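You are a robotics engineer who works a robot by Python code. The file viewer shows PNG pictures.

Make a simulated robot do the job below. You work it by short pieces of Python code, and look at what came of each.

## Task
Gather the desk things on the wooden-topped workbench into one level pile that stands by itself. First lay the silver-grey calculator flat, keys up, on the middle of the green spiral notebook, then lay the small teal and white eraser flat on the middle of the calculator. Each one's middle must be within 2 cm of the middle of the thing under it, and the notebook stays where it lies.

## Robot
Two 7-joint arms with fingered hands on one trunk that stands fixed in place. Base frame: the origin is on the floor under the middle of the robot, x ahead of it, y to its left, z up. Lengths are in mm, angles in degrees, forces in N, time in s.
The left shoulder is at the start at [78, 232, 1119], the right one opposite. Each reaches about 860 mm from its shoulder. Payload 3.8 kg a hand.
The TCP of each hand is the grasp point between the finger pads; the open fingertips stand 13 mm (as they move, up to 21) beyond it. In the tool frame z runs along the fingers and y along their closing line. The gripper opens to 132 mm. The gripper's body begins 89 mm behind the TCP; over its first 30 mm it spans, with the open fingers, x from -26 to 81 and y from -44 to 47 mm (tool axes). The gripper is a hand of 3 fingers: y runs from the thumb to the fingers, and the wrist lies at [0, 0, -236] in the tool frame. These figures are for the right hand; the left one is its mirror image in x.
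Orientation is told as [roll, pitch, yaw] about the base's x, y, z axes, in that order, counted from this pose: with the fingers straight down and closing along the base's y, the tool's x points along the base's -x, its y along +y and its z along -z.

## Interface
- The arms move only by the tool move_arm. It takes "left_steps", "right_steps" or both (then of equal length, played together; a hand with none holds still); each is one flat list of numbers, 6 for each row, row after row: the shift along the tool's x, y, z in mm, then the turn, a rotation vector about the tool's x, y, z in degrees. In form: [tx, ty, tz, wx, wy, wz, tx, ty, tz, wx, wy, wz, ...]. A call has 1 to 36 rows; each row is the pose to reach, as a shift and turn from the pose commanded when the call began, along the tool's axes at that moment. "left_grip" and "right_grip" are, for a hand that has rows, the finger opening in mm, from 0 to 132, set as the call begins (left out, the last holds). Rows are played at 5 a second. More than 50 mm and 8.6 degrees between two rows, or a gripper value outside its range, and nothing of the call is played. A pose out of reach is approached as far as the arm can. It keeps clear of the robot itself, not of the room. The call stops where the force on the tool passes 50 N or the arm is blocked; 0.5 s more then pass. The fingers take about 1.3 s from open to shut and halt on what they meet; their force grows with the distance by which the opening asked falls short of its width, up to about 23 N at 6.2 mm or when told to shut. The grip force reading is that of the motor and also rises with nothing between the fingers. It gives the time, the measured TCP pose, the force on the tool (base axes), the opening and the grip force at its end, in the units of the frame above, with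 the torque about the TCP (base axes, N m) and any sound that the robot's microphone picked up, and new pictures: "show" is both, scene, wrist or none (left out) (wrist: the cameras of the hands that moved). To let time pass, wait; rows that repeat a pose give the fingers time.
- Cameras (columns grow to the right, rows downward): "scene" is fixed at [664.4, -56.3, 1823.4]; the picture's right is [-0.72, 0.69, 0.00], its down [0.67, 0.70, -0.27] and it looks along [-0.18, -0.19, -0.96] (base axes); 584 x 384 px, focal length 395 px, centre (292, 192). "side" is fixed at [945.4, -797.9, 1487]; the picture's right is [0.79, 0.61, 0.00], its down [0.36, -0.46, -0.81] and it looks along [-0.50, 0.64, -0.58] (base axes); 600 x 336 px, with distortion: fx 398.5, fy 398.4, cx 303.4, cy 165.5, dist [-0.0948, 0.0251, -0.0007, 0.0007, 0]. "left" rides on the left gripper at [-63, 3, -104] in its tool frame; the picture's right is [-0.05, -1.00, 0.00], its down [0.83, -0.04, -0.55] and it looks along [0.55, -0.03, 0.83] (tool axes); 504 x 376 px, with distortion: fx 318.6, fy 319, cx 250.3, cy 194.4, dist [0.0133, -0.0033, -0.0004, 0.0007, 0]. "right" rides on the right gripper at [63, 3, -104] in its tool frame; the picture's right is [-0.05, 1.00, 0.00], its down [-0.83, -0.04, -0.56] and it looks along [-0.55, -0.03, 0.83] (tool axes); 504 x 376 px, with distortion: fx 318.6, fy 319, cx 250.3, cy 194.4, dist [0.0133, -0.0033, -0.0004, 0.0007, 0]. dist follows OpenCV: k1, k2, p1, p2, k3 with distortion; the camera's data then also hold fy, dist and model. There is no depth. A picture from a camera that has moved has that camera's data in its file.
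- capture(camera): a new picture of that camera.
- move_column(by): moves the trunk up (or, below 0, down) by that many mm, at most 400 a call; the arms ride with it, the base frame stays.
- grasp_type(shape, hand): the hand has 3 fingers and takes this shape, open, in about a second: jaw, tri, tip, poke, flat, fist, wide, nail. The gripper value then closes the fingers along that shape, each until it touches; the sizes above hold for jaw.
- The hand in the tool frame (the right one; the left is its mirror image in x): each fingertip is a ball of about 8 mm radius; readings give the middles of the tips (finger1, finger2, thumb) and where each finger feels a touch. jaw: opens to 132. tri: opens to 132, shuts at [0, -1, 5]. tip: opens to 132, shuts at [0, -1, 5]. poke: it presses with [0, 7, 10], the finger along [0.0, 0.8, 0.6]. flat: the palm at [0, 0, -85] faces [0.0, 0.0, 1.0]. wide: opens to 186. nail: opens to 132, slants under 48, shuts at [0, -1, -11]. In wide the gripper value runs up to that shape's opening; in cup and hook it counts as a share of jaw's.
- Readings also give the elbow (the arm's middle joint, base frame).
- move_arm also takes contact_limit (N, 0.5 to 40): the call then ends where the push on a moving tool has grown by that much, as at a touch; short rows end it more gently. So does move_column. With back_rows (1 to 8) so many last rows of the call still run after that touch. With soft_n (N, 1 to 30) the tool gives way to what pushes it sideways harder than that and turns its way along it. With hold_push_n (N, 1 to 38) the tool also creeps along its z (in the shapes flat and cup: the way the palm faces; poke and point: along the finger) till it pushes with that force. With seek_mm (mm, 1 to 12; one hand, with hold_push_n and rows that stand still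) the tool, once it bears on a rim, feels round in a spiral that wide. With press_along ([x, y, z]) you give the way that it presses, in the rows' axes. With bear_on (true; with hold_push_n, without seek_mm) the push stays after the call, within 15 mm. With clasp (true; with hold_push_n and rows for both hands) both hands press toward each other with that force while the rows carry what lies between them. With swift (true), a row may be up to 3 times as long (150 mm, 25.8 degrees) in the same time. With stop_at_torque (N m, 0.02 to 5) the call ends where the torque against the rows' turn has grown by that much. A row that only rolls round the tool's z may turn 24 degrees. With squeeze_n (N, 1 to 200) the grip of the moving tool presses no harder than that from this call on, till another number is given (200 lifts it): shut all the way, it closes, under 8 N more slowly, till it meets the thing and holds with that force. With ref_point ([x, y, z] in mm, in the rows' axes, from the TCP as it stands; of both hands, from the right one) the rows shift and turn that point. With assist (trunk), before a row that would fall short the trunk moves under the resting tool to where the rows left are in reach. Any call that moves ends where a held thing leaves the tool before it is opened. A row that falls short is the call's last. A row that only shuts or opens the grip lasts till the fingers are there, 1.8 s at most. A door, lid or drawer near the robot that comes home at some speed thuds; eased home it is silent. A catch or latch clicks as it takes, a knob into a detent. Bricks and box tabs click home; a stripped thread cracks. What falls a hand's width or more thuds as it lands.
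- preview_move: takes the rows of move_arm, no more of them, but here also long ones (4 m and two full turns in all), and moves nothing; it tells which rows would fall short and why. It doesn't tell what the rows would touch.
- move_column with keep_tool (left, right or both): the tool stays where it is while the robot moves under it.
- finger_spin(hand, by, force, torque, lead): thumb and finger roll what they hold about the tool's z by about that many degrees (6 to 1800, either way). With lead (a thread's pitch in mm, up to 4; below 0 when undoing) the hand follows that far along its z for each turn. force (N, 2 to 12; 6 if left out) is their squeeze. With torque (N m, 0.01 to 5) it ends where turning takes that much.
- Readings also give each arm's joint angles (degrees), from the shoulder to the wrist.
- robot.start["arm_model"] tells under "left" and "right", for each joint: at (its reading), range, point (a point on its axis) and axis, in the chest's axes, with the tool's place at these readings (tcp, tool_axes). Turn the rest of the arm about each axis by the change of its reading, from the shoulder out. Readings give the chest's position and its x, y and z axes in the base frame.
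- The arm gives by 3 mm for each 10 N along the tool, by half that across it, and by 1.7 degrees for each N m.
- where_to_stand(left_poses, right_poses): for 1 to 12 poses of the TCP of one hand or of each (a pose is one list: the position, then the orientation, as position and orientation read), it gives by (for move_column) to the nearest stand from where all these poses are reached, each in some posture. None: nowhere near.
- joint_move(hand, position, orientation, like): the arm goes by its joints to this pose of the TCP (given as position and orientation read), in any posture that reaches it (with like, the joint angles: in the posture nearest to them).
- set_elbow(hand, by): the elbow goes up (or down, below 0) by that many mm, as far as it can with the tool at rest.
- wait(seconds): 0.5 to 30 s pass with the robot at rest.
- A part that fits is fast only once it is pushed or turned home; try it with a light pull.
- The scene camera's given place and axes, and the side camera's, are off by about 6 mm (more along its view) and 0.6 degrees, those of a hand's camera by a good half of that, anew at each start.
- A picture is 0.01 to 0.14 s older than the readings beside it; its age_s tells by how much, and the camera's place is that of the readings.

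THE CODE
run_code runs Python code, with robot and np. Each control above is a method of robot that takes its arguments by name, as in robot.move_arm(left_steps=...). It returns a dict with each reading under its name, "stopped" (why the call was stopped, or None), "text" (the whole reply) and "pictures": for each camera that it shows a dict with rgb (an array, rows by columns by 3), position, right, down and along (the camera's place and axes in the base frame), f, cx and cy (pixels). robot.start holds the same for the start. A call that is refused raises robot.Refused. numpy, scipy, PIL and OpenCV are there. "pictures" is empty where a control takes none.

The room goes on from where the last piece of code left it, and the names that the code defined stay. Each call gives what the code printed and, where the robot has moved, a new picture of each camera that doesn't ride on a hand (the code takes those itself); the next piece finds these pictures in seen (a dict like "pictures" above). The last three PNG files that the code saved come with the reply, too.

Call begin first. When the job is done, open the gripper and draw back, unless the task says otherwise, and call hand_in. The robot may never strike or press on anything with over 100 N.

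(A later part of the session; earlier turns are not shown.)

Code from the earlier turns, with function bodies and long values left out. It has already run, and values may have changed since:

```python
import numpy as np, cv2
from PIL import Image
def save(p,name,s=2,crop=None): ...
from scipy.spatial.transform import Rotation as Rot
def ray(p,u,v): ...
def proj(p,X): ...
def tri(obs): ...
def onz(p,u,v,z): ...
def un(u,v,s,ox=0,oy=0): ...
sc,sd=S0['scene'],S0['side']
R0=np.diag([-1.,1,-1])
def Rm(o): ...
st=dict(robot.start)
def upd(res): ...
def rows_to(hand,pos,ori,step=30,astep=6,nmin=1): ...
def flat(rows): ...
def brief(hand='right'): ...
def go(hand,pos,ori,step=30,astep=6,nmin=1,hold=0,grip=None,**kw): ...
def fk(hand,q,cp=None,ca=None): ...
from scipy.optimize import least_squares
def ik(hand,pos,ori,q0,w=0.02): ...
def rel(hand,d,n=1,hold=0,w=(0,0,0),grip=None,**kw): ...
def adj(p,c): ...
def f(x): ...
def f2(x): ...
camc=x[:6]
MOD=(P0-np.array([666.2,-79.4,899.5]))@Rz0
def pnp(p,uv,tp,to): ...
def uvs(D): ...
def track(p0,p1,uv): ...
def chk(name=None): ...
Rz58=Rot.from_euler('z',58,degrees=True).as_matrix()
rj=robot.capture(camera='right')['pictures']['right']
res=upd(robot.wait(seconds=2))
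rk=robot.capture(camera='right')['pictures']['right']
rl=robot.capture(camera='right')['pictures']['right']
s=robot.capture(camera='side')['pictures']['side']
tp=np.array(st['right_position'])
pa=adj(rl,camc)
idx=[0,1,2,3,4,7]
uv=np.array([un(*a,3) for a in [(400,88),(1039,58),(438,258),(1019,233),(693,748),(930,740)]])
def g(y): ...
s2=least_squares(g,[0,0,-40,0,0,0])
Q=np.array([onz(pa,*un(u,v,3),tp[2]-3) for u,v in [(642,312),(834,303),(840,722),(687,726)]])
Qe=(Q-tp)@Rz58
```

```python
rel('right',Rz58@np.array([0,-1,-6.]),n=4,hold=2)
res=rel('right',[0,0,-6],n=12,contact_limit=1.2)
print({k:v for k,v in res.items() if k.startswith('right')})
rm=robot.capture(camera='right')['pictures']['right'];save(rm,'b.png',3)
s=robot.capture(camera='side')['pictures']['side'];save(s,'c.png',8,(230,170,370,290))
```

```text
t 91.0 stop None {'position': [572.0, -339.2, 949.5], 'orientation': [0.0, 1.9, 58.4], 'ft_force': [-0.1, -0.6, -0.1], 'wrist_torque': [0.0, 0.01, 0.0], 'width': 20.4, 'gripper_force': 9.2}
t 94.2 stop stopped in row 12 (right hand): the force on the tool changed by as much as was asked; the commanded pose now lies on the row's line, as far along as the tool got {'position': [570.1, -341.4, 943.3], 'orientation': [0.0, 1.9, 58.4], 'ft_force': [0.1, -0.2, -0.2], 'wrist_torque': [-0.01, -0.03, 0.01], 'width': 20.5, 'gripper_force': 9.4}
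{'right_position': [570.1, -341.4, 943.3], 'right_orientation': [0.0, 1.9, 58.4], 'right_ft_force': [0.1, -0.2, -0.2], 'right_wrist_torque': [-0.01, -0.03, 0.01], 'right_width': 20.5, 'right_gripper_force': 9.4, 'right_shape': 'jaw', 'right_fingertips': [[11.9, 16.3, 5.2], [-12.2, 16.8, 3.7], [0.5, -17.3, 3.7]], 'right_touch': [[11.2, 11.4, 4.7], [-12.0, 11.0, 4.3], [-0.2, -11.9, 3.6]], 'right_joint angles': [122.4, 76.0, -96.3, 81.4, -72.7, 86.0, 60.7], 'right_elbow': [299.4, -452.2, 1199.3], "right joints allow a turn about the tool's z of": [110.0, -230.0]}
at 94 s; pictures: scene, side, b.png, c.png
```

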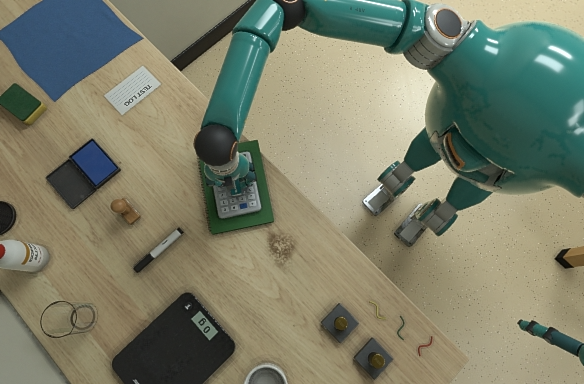

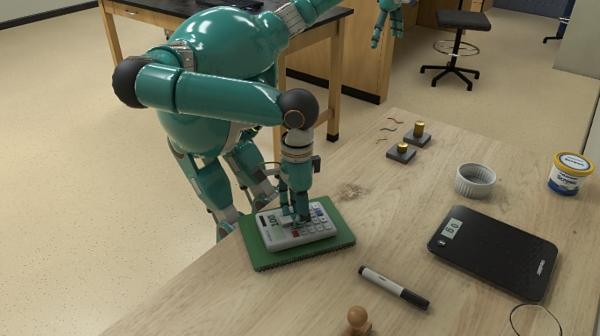

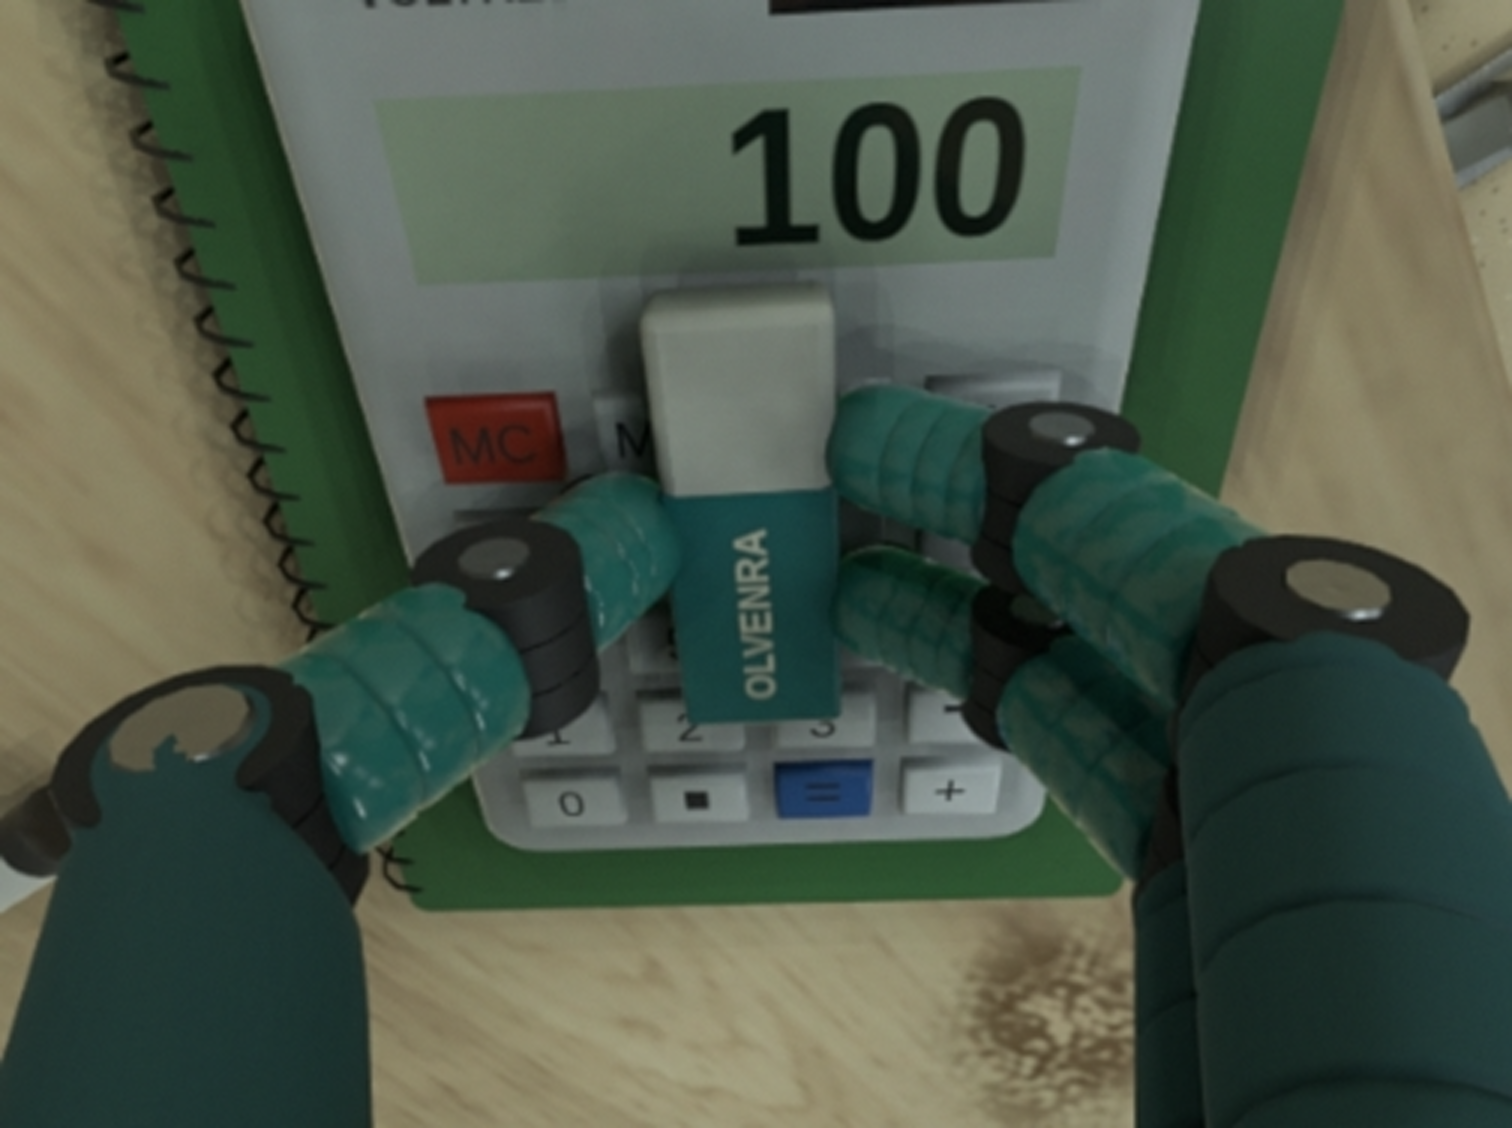

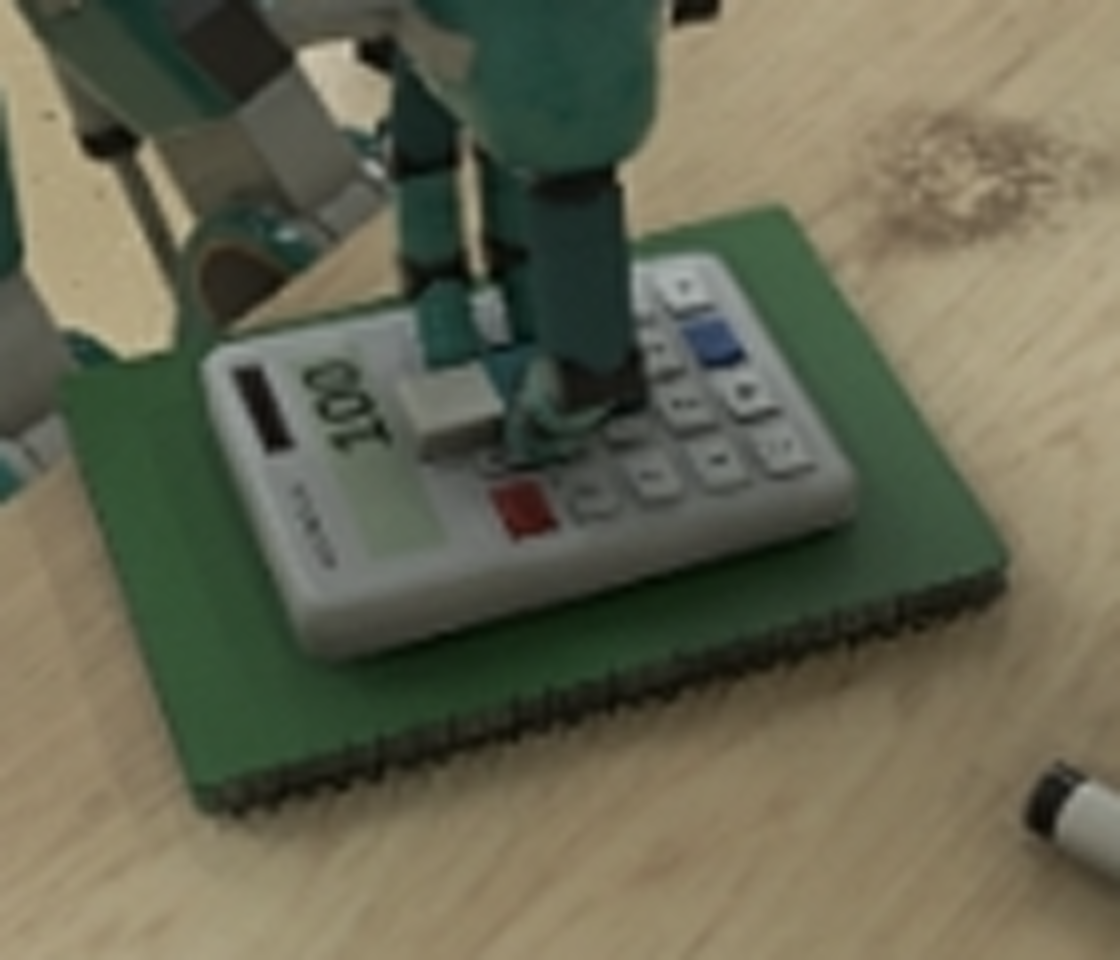

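```python
rel('right',[0,0,1.2],n=1,hold=1)
res=rel('right',[0,0,0],n=1,hold=4,grip=34)
print({k:v for k,v in res.items() if k.startswith('right')})
p=robot.capture(camera='right')['pictures']['right'];save(p,'a.png',2)
rel('right',[0,0,35],n=7)
go('right',[540,-390,1060],[0,0,58],step=20,hold=3,grip=132)
rn=robot.capture(camera='right')['pictures']['right'];save(rn,'b.png',3)
s=robot.capture(camera='side')['pictures']['side'];save(s,'c.png',8,(230,170,370,290))
```

```text
t 94.7 stop None {'position': [571.6, -340.5, 944.6], 'orientation': [0.0, 1.9, 58.4], 'ft_force': [0.3, -0.7, 0.7], 'wrist_torque': [-0.01, 0.0, 0.01], 'width': 20.5, 'gripper_force': 9.0}
t 96.7 stop None {'position': [571.6, -340.6, 944.7], 'orientation': [0.0, 1.9, 58.4], 'ft_force': [0.8, -0.5, 0.0], 'wrist_torque': [0.02, 0.0, 0.02], 'width': 34.0, 'gripper_force': 0.1}
{'right_position': [571.6, -340.6, 944.7], 'right_orientation': [0.0, 1.9, 58.4], 'right_ft_force': [0.8, -0.5, 0.0], 'right_mean force': [-0.1, 0.07, -0.19], 'right_wrist_torque': [0.02, 0.0, 0.02], 'right_width': 34.0, 'right_gripper_force': 0.1, 'right_shape': 'jaw', 'right_fingertips': [[12.3, 25.3, 5.2], [-12.4, 25.1, 6.0], [0.5, -26.0, 3.8]], 'right_joint angles': [122.5, 76.0, -96.3, 81.4, -72.7, 86.1, 60.7], 'right_elbow': [301.5, -456.5, 1198.6], "right joints allow a turn about the tool's z of": [110.0, -230.0]}
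t 98.4 stop None {'position': [570.1, -339.5, 978.6], 'orientation': [0.0, 1.9, 58.4], 'ft_force': [-0.5, -0.3, -0.5], 'wrist_torque': [-0.01, 0.03, -0.03], 'width': 34.0, 'gripper_force': 0.0}
t 100.3 stop None {'position': [539.7, -388.1, 1060.1], 'orientation': [0.1, 0.4, 57.9], 'ft_force': [-0.4, 0.4, -0.7], 'wrist_torque': [0.02, -0.01, 0.02], 'width': 130.7, 'gripper_force': 0.0}
at 100 s; pictures: scene, side, a.png, b.png, c.png
```

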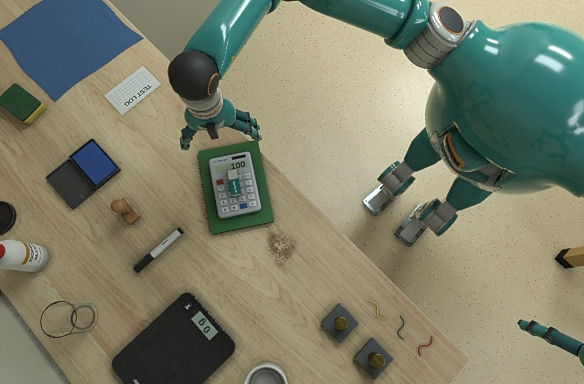

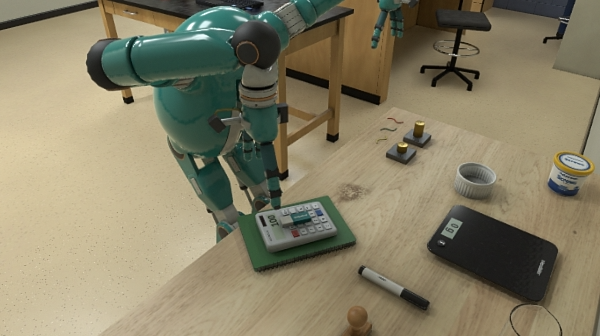

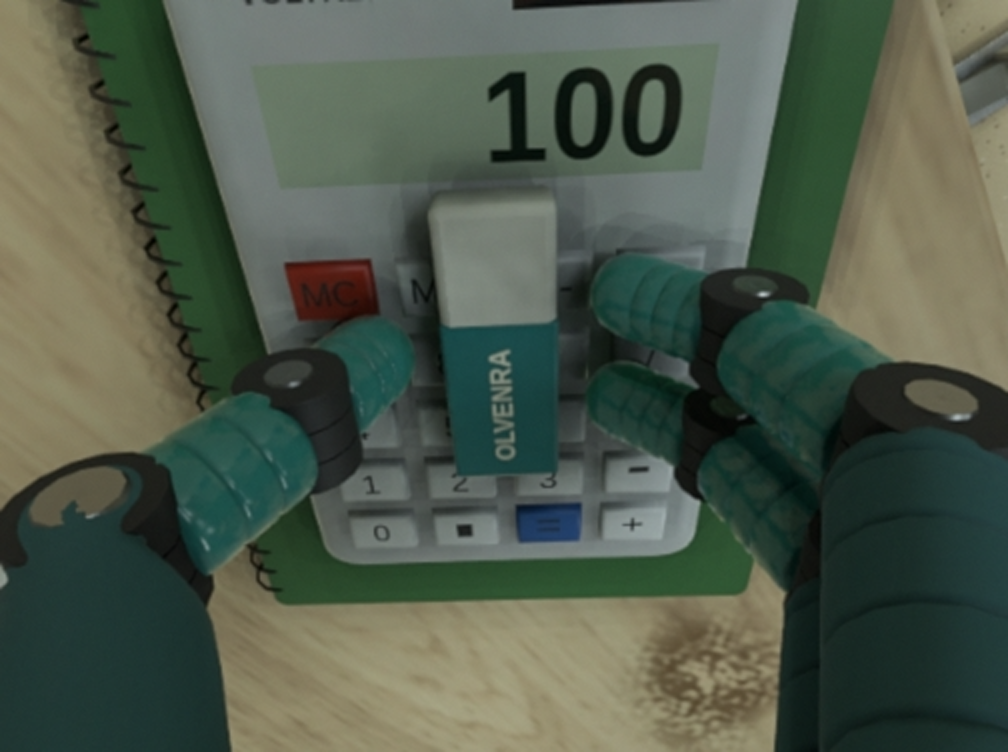

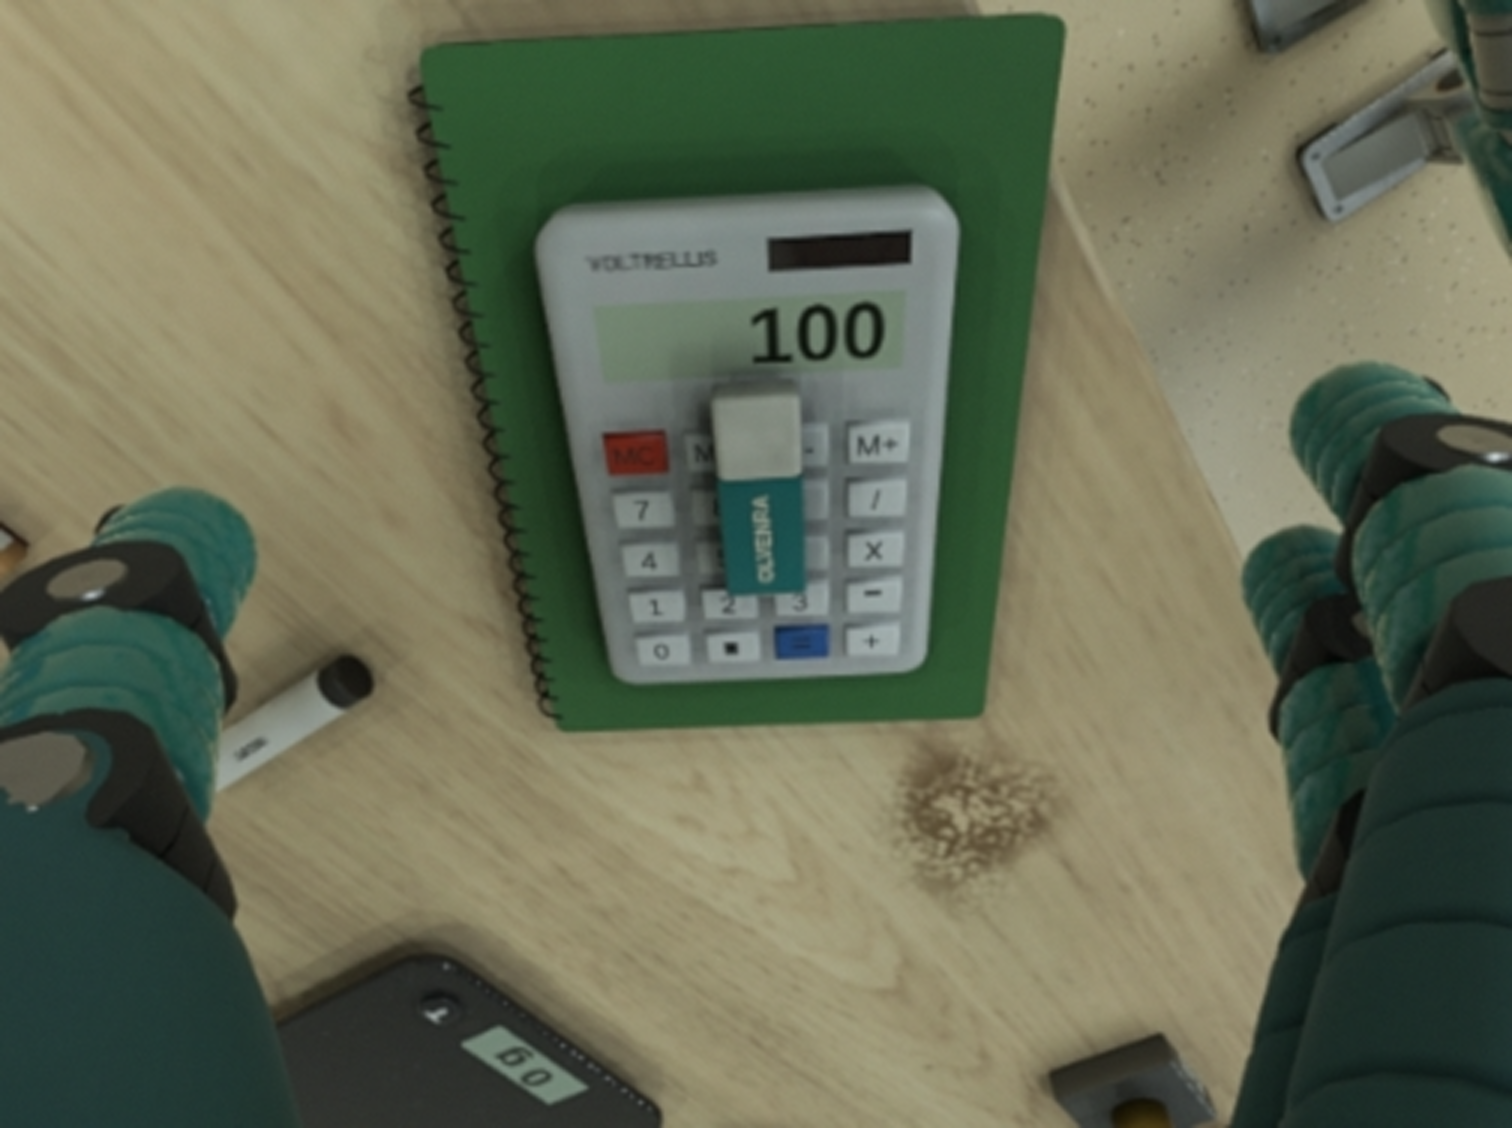

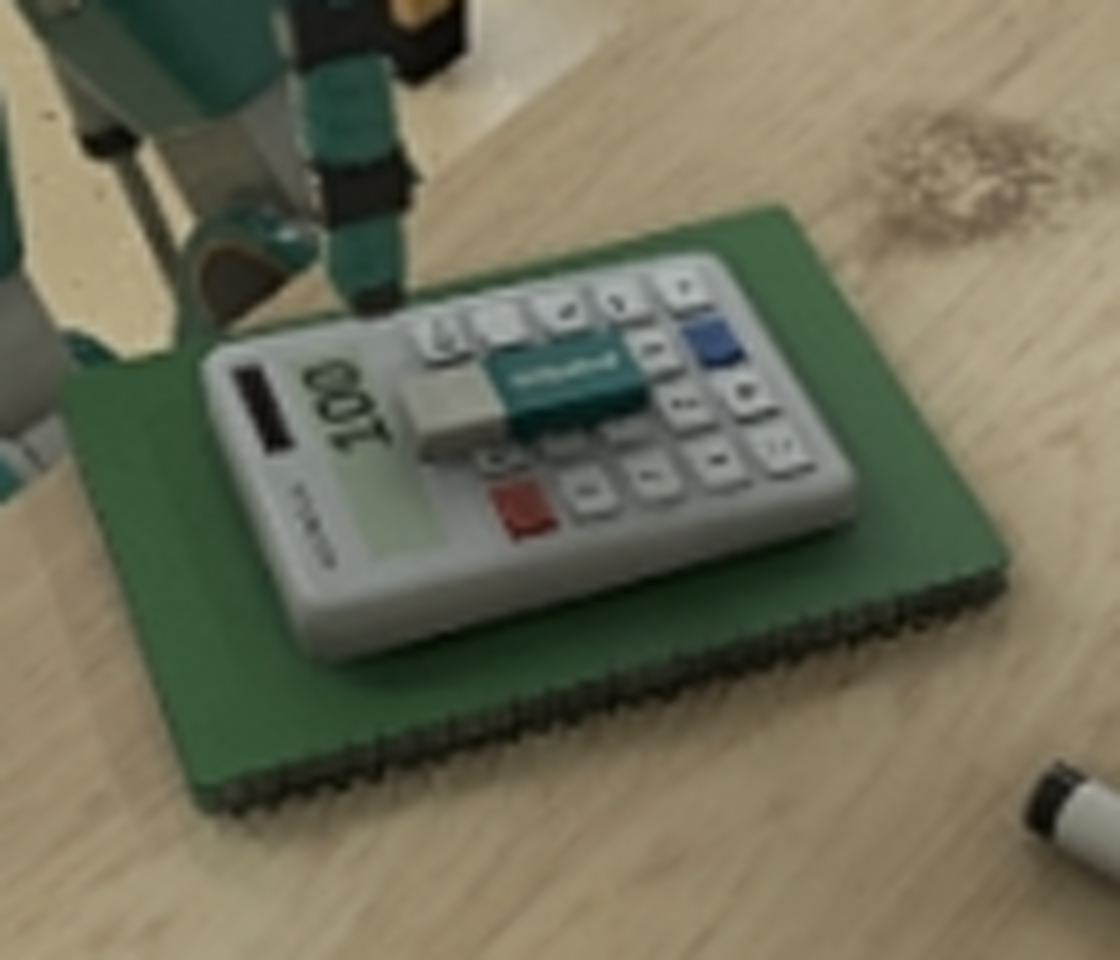

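```python
pa=adj(rn,camc)
def mid(cs,zs): return np.array([onz(pa,*un(u,v,3),z) for (u,v),z in zip(cs,zs)]).mean(0)
a=mid([(418,47),(1068,13),(984,717),(560,732)],[912]*4)
b=mid([(532,228),(963,205),(924,672),(616,685)],[929,929,924,924])
c=mid([(710,397),(801,392),(804,593),(727,596)],[941,941,939,939])
print(a,b,c,np.linalg.norm((a-b)[:2]),np.linalg.norm((b-c)[:2]))
go('right',[430,-480,1100],[0,0,58],step=25,hold=2)
upd(robot.wait(seconds=3))
s1=robot.capture(camera='scene')['pictures']['scene']
Image.fromarray(cv2.resize(np.hstack([sc['rgb'][:,:480],s1['rgb'][:,:480]]),None,fx=2,fy=2,interpolation=cv2.INTER_CUBIC)).save('a.png')
Image.fromarray(cv2.resize(np.clip(cv2.absdiff(sc['rgb'],s1['rgb']).astype(int)*3,0,255).astype(np.uint8),None,fx=2,fy=2)).save('b.png')
s=robot.capture(camera='side')['pictures']['side'];save(s,'c.png',8,(230,170,370,290))
```

```text
[ 568.78394704 -341.21647406  912.        ] [ 570.69197007 -338.44395658  926.5       ] [ 569.70578431 -339.66977707  940.        ] 3.365621042885354 1.5732762667235567
t 102.1 stop None {'position': [428.7, -481.6, 1100.4], 'orientation': [0.0, -0.1, 57.9], 'ft_force': [-0.9, 0.0, -0.3], 'wrist_torque': [-0.02, 0.02, 0.0], 'width': 130.7, 'gripper_force': 0.0}
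at 105 s; pictures: scene, side, a.png, b.png, c.png
```

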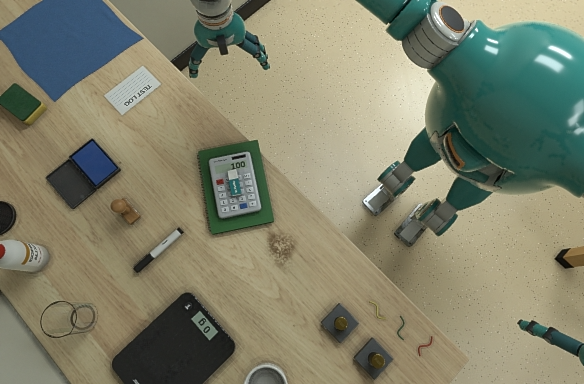

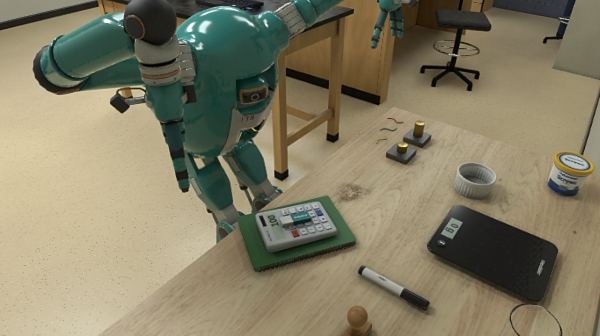

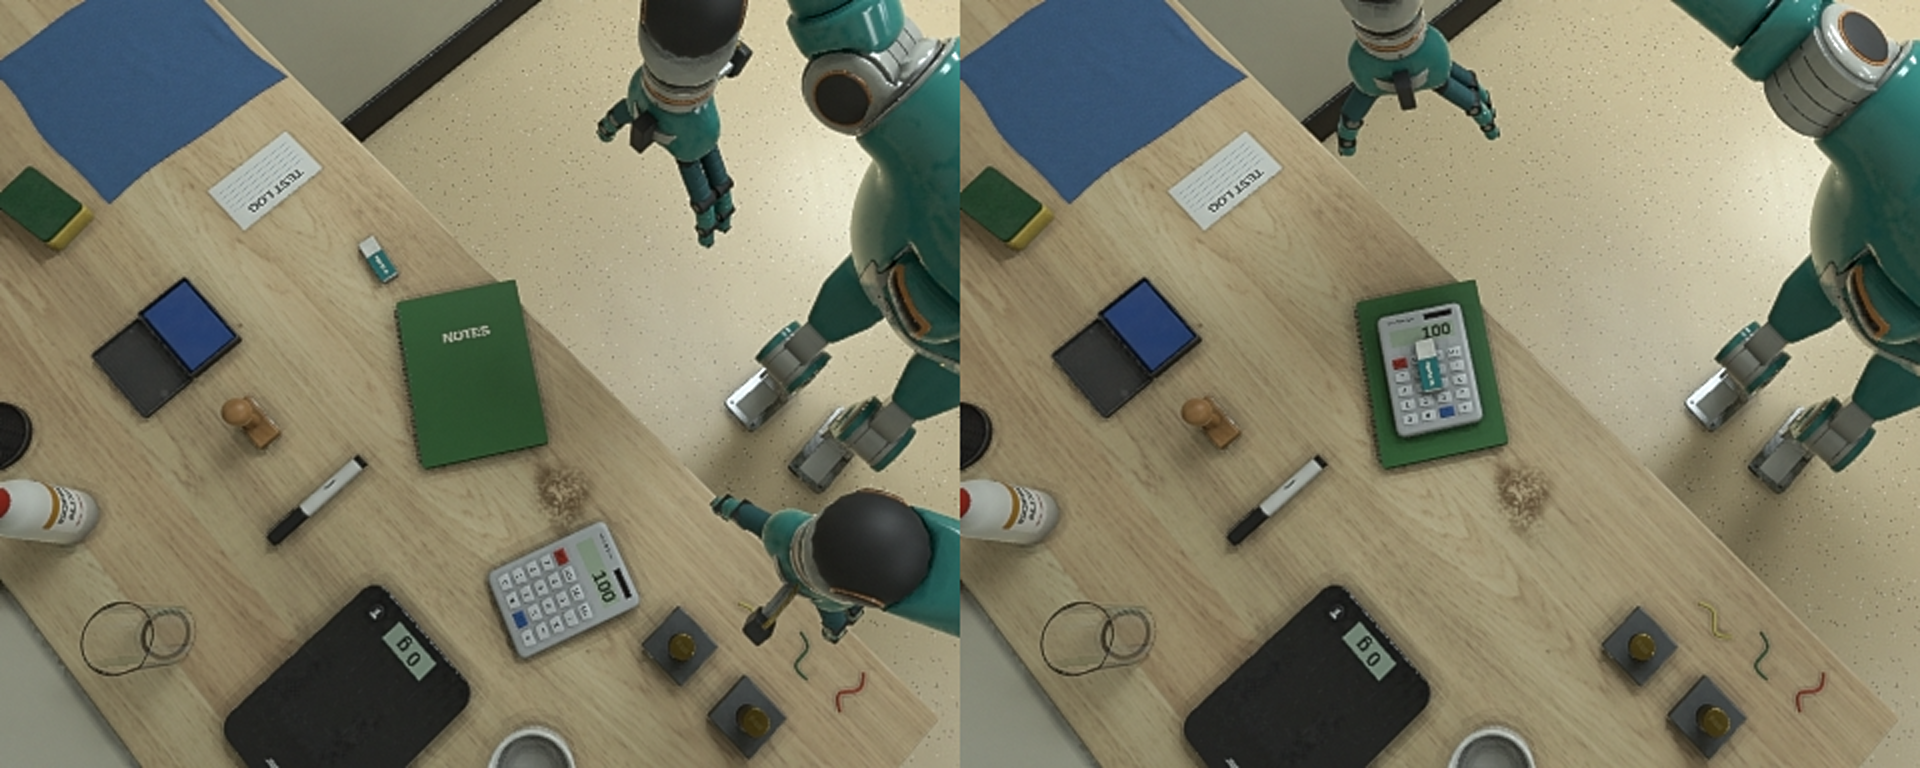

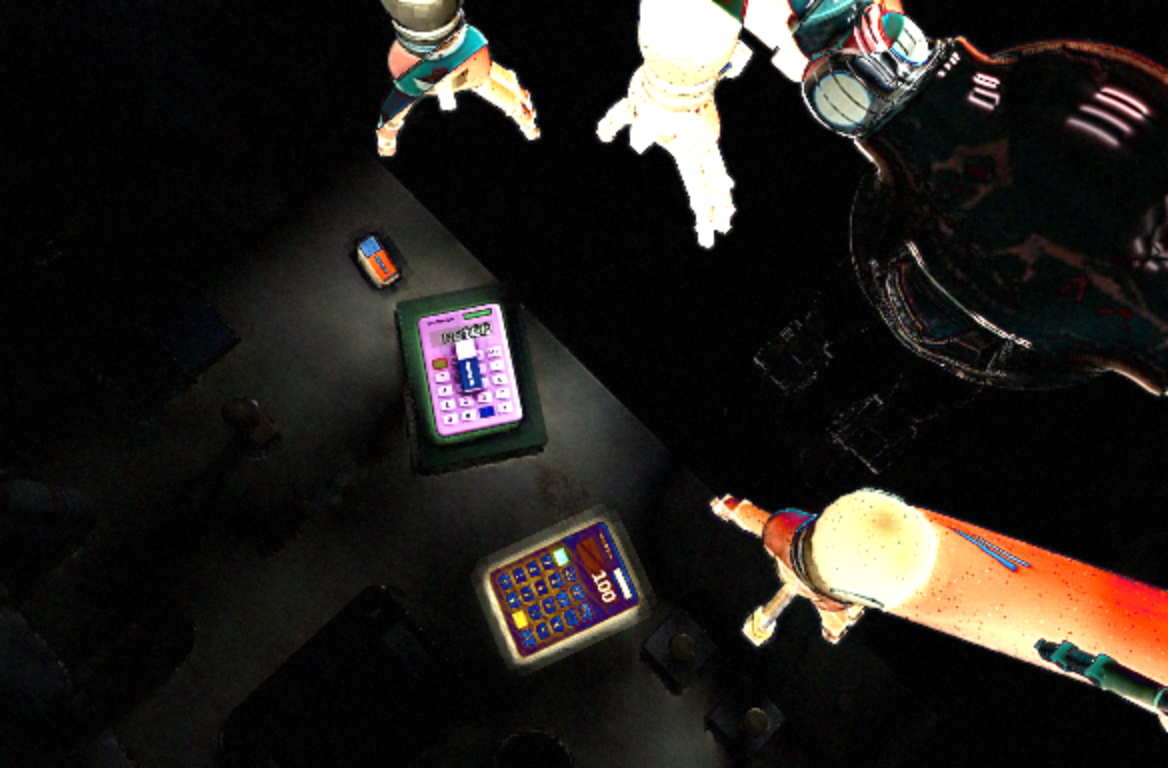

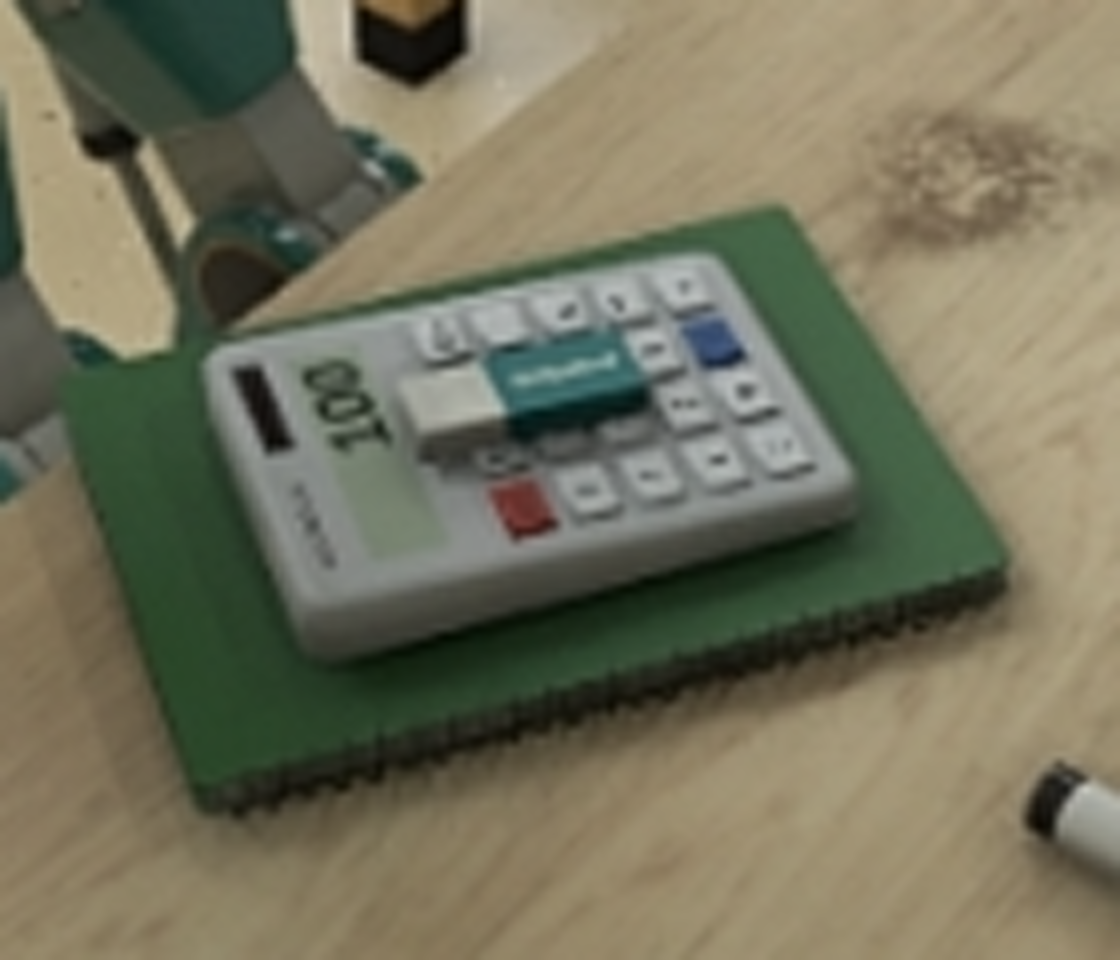

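Request:
hand_in()

```text
Handed in.
```

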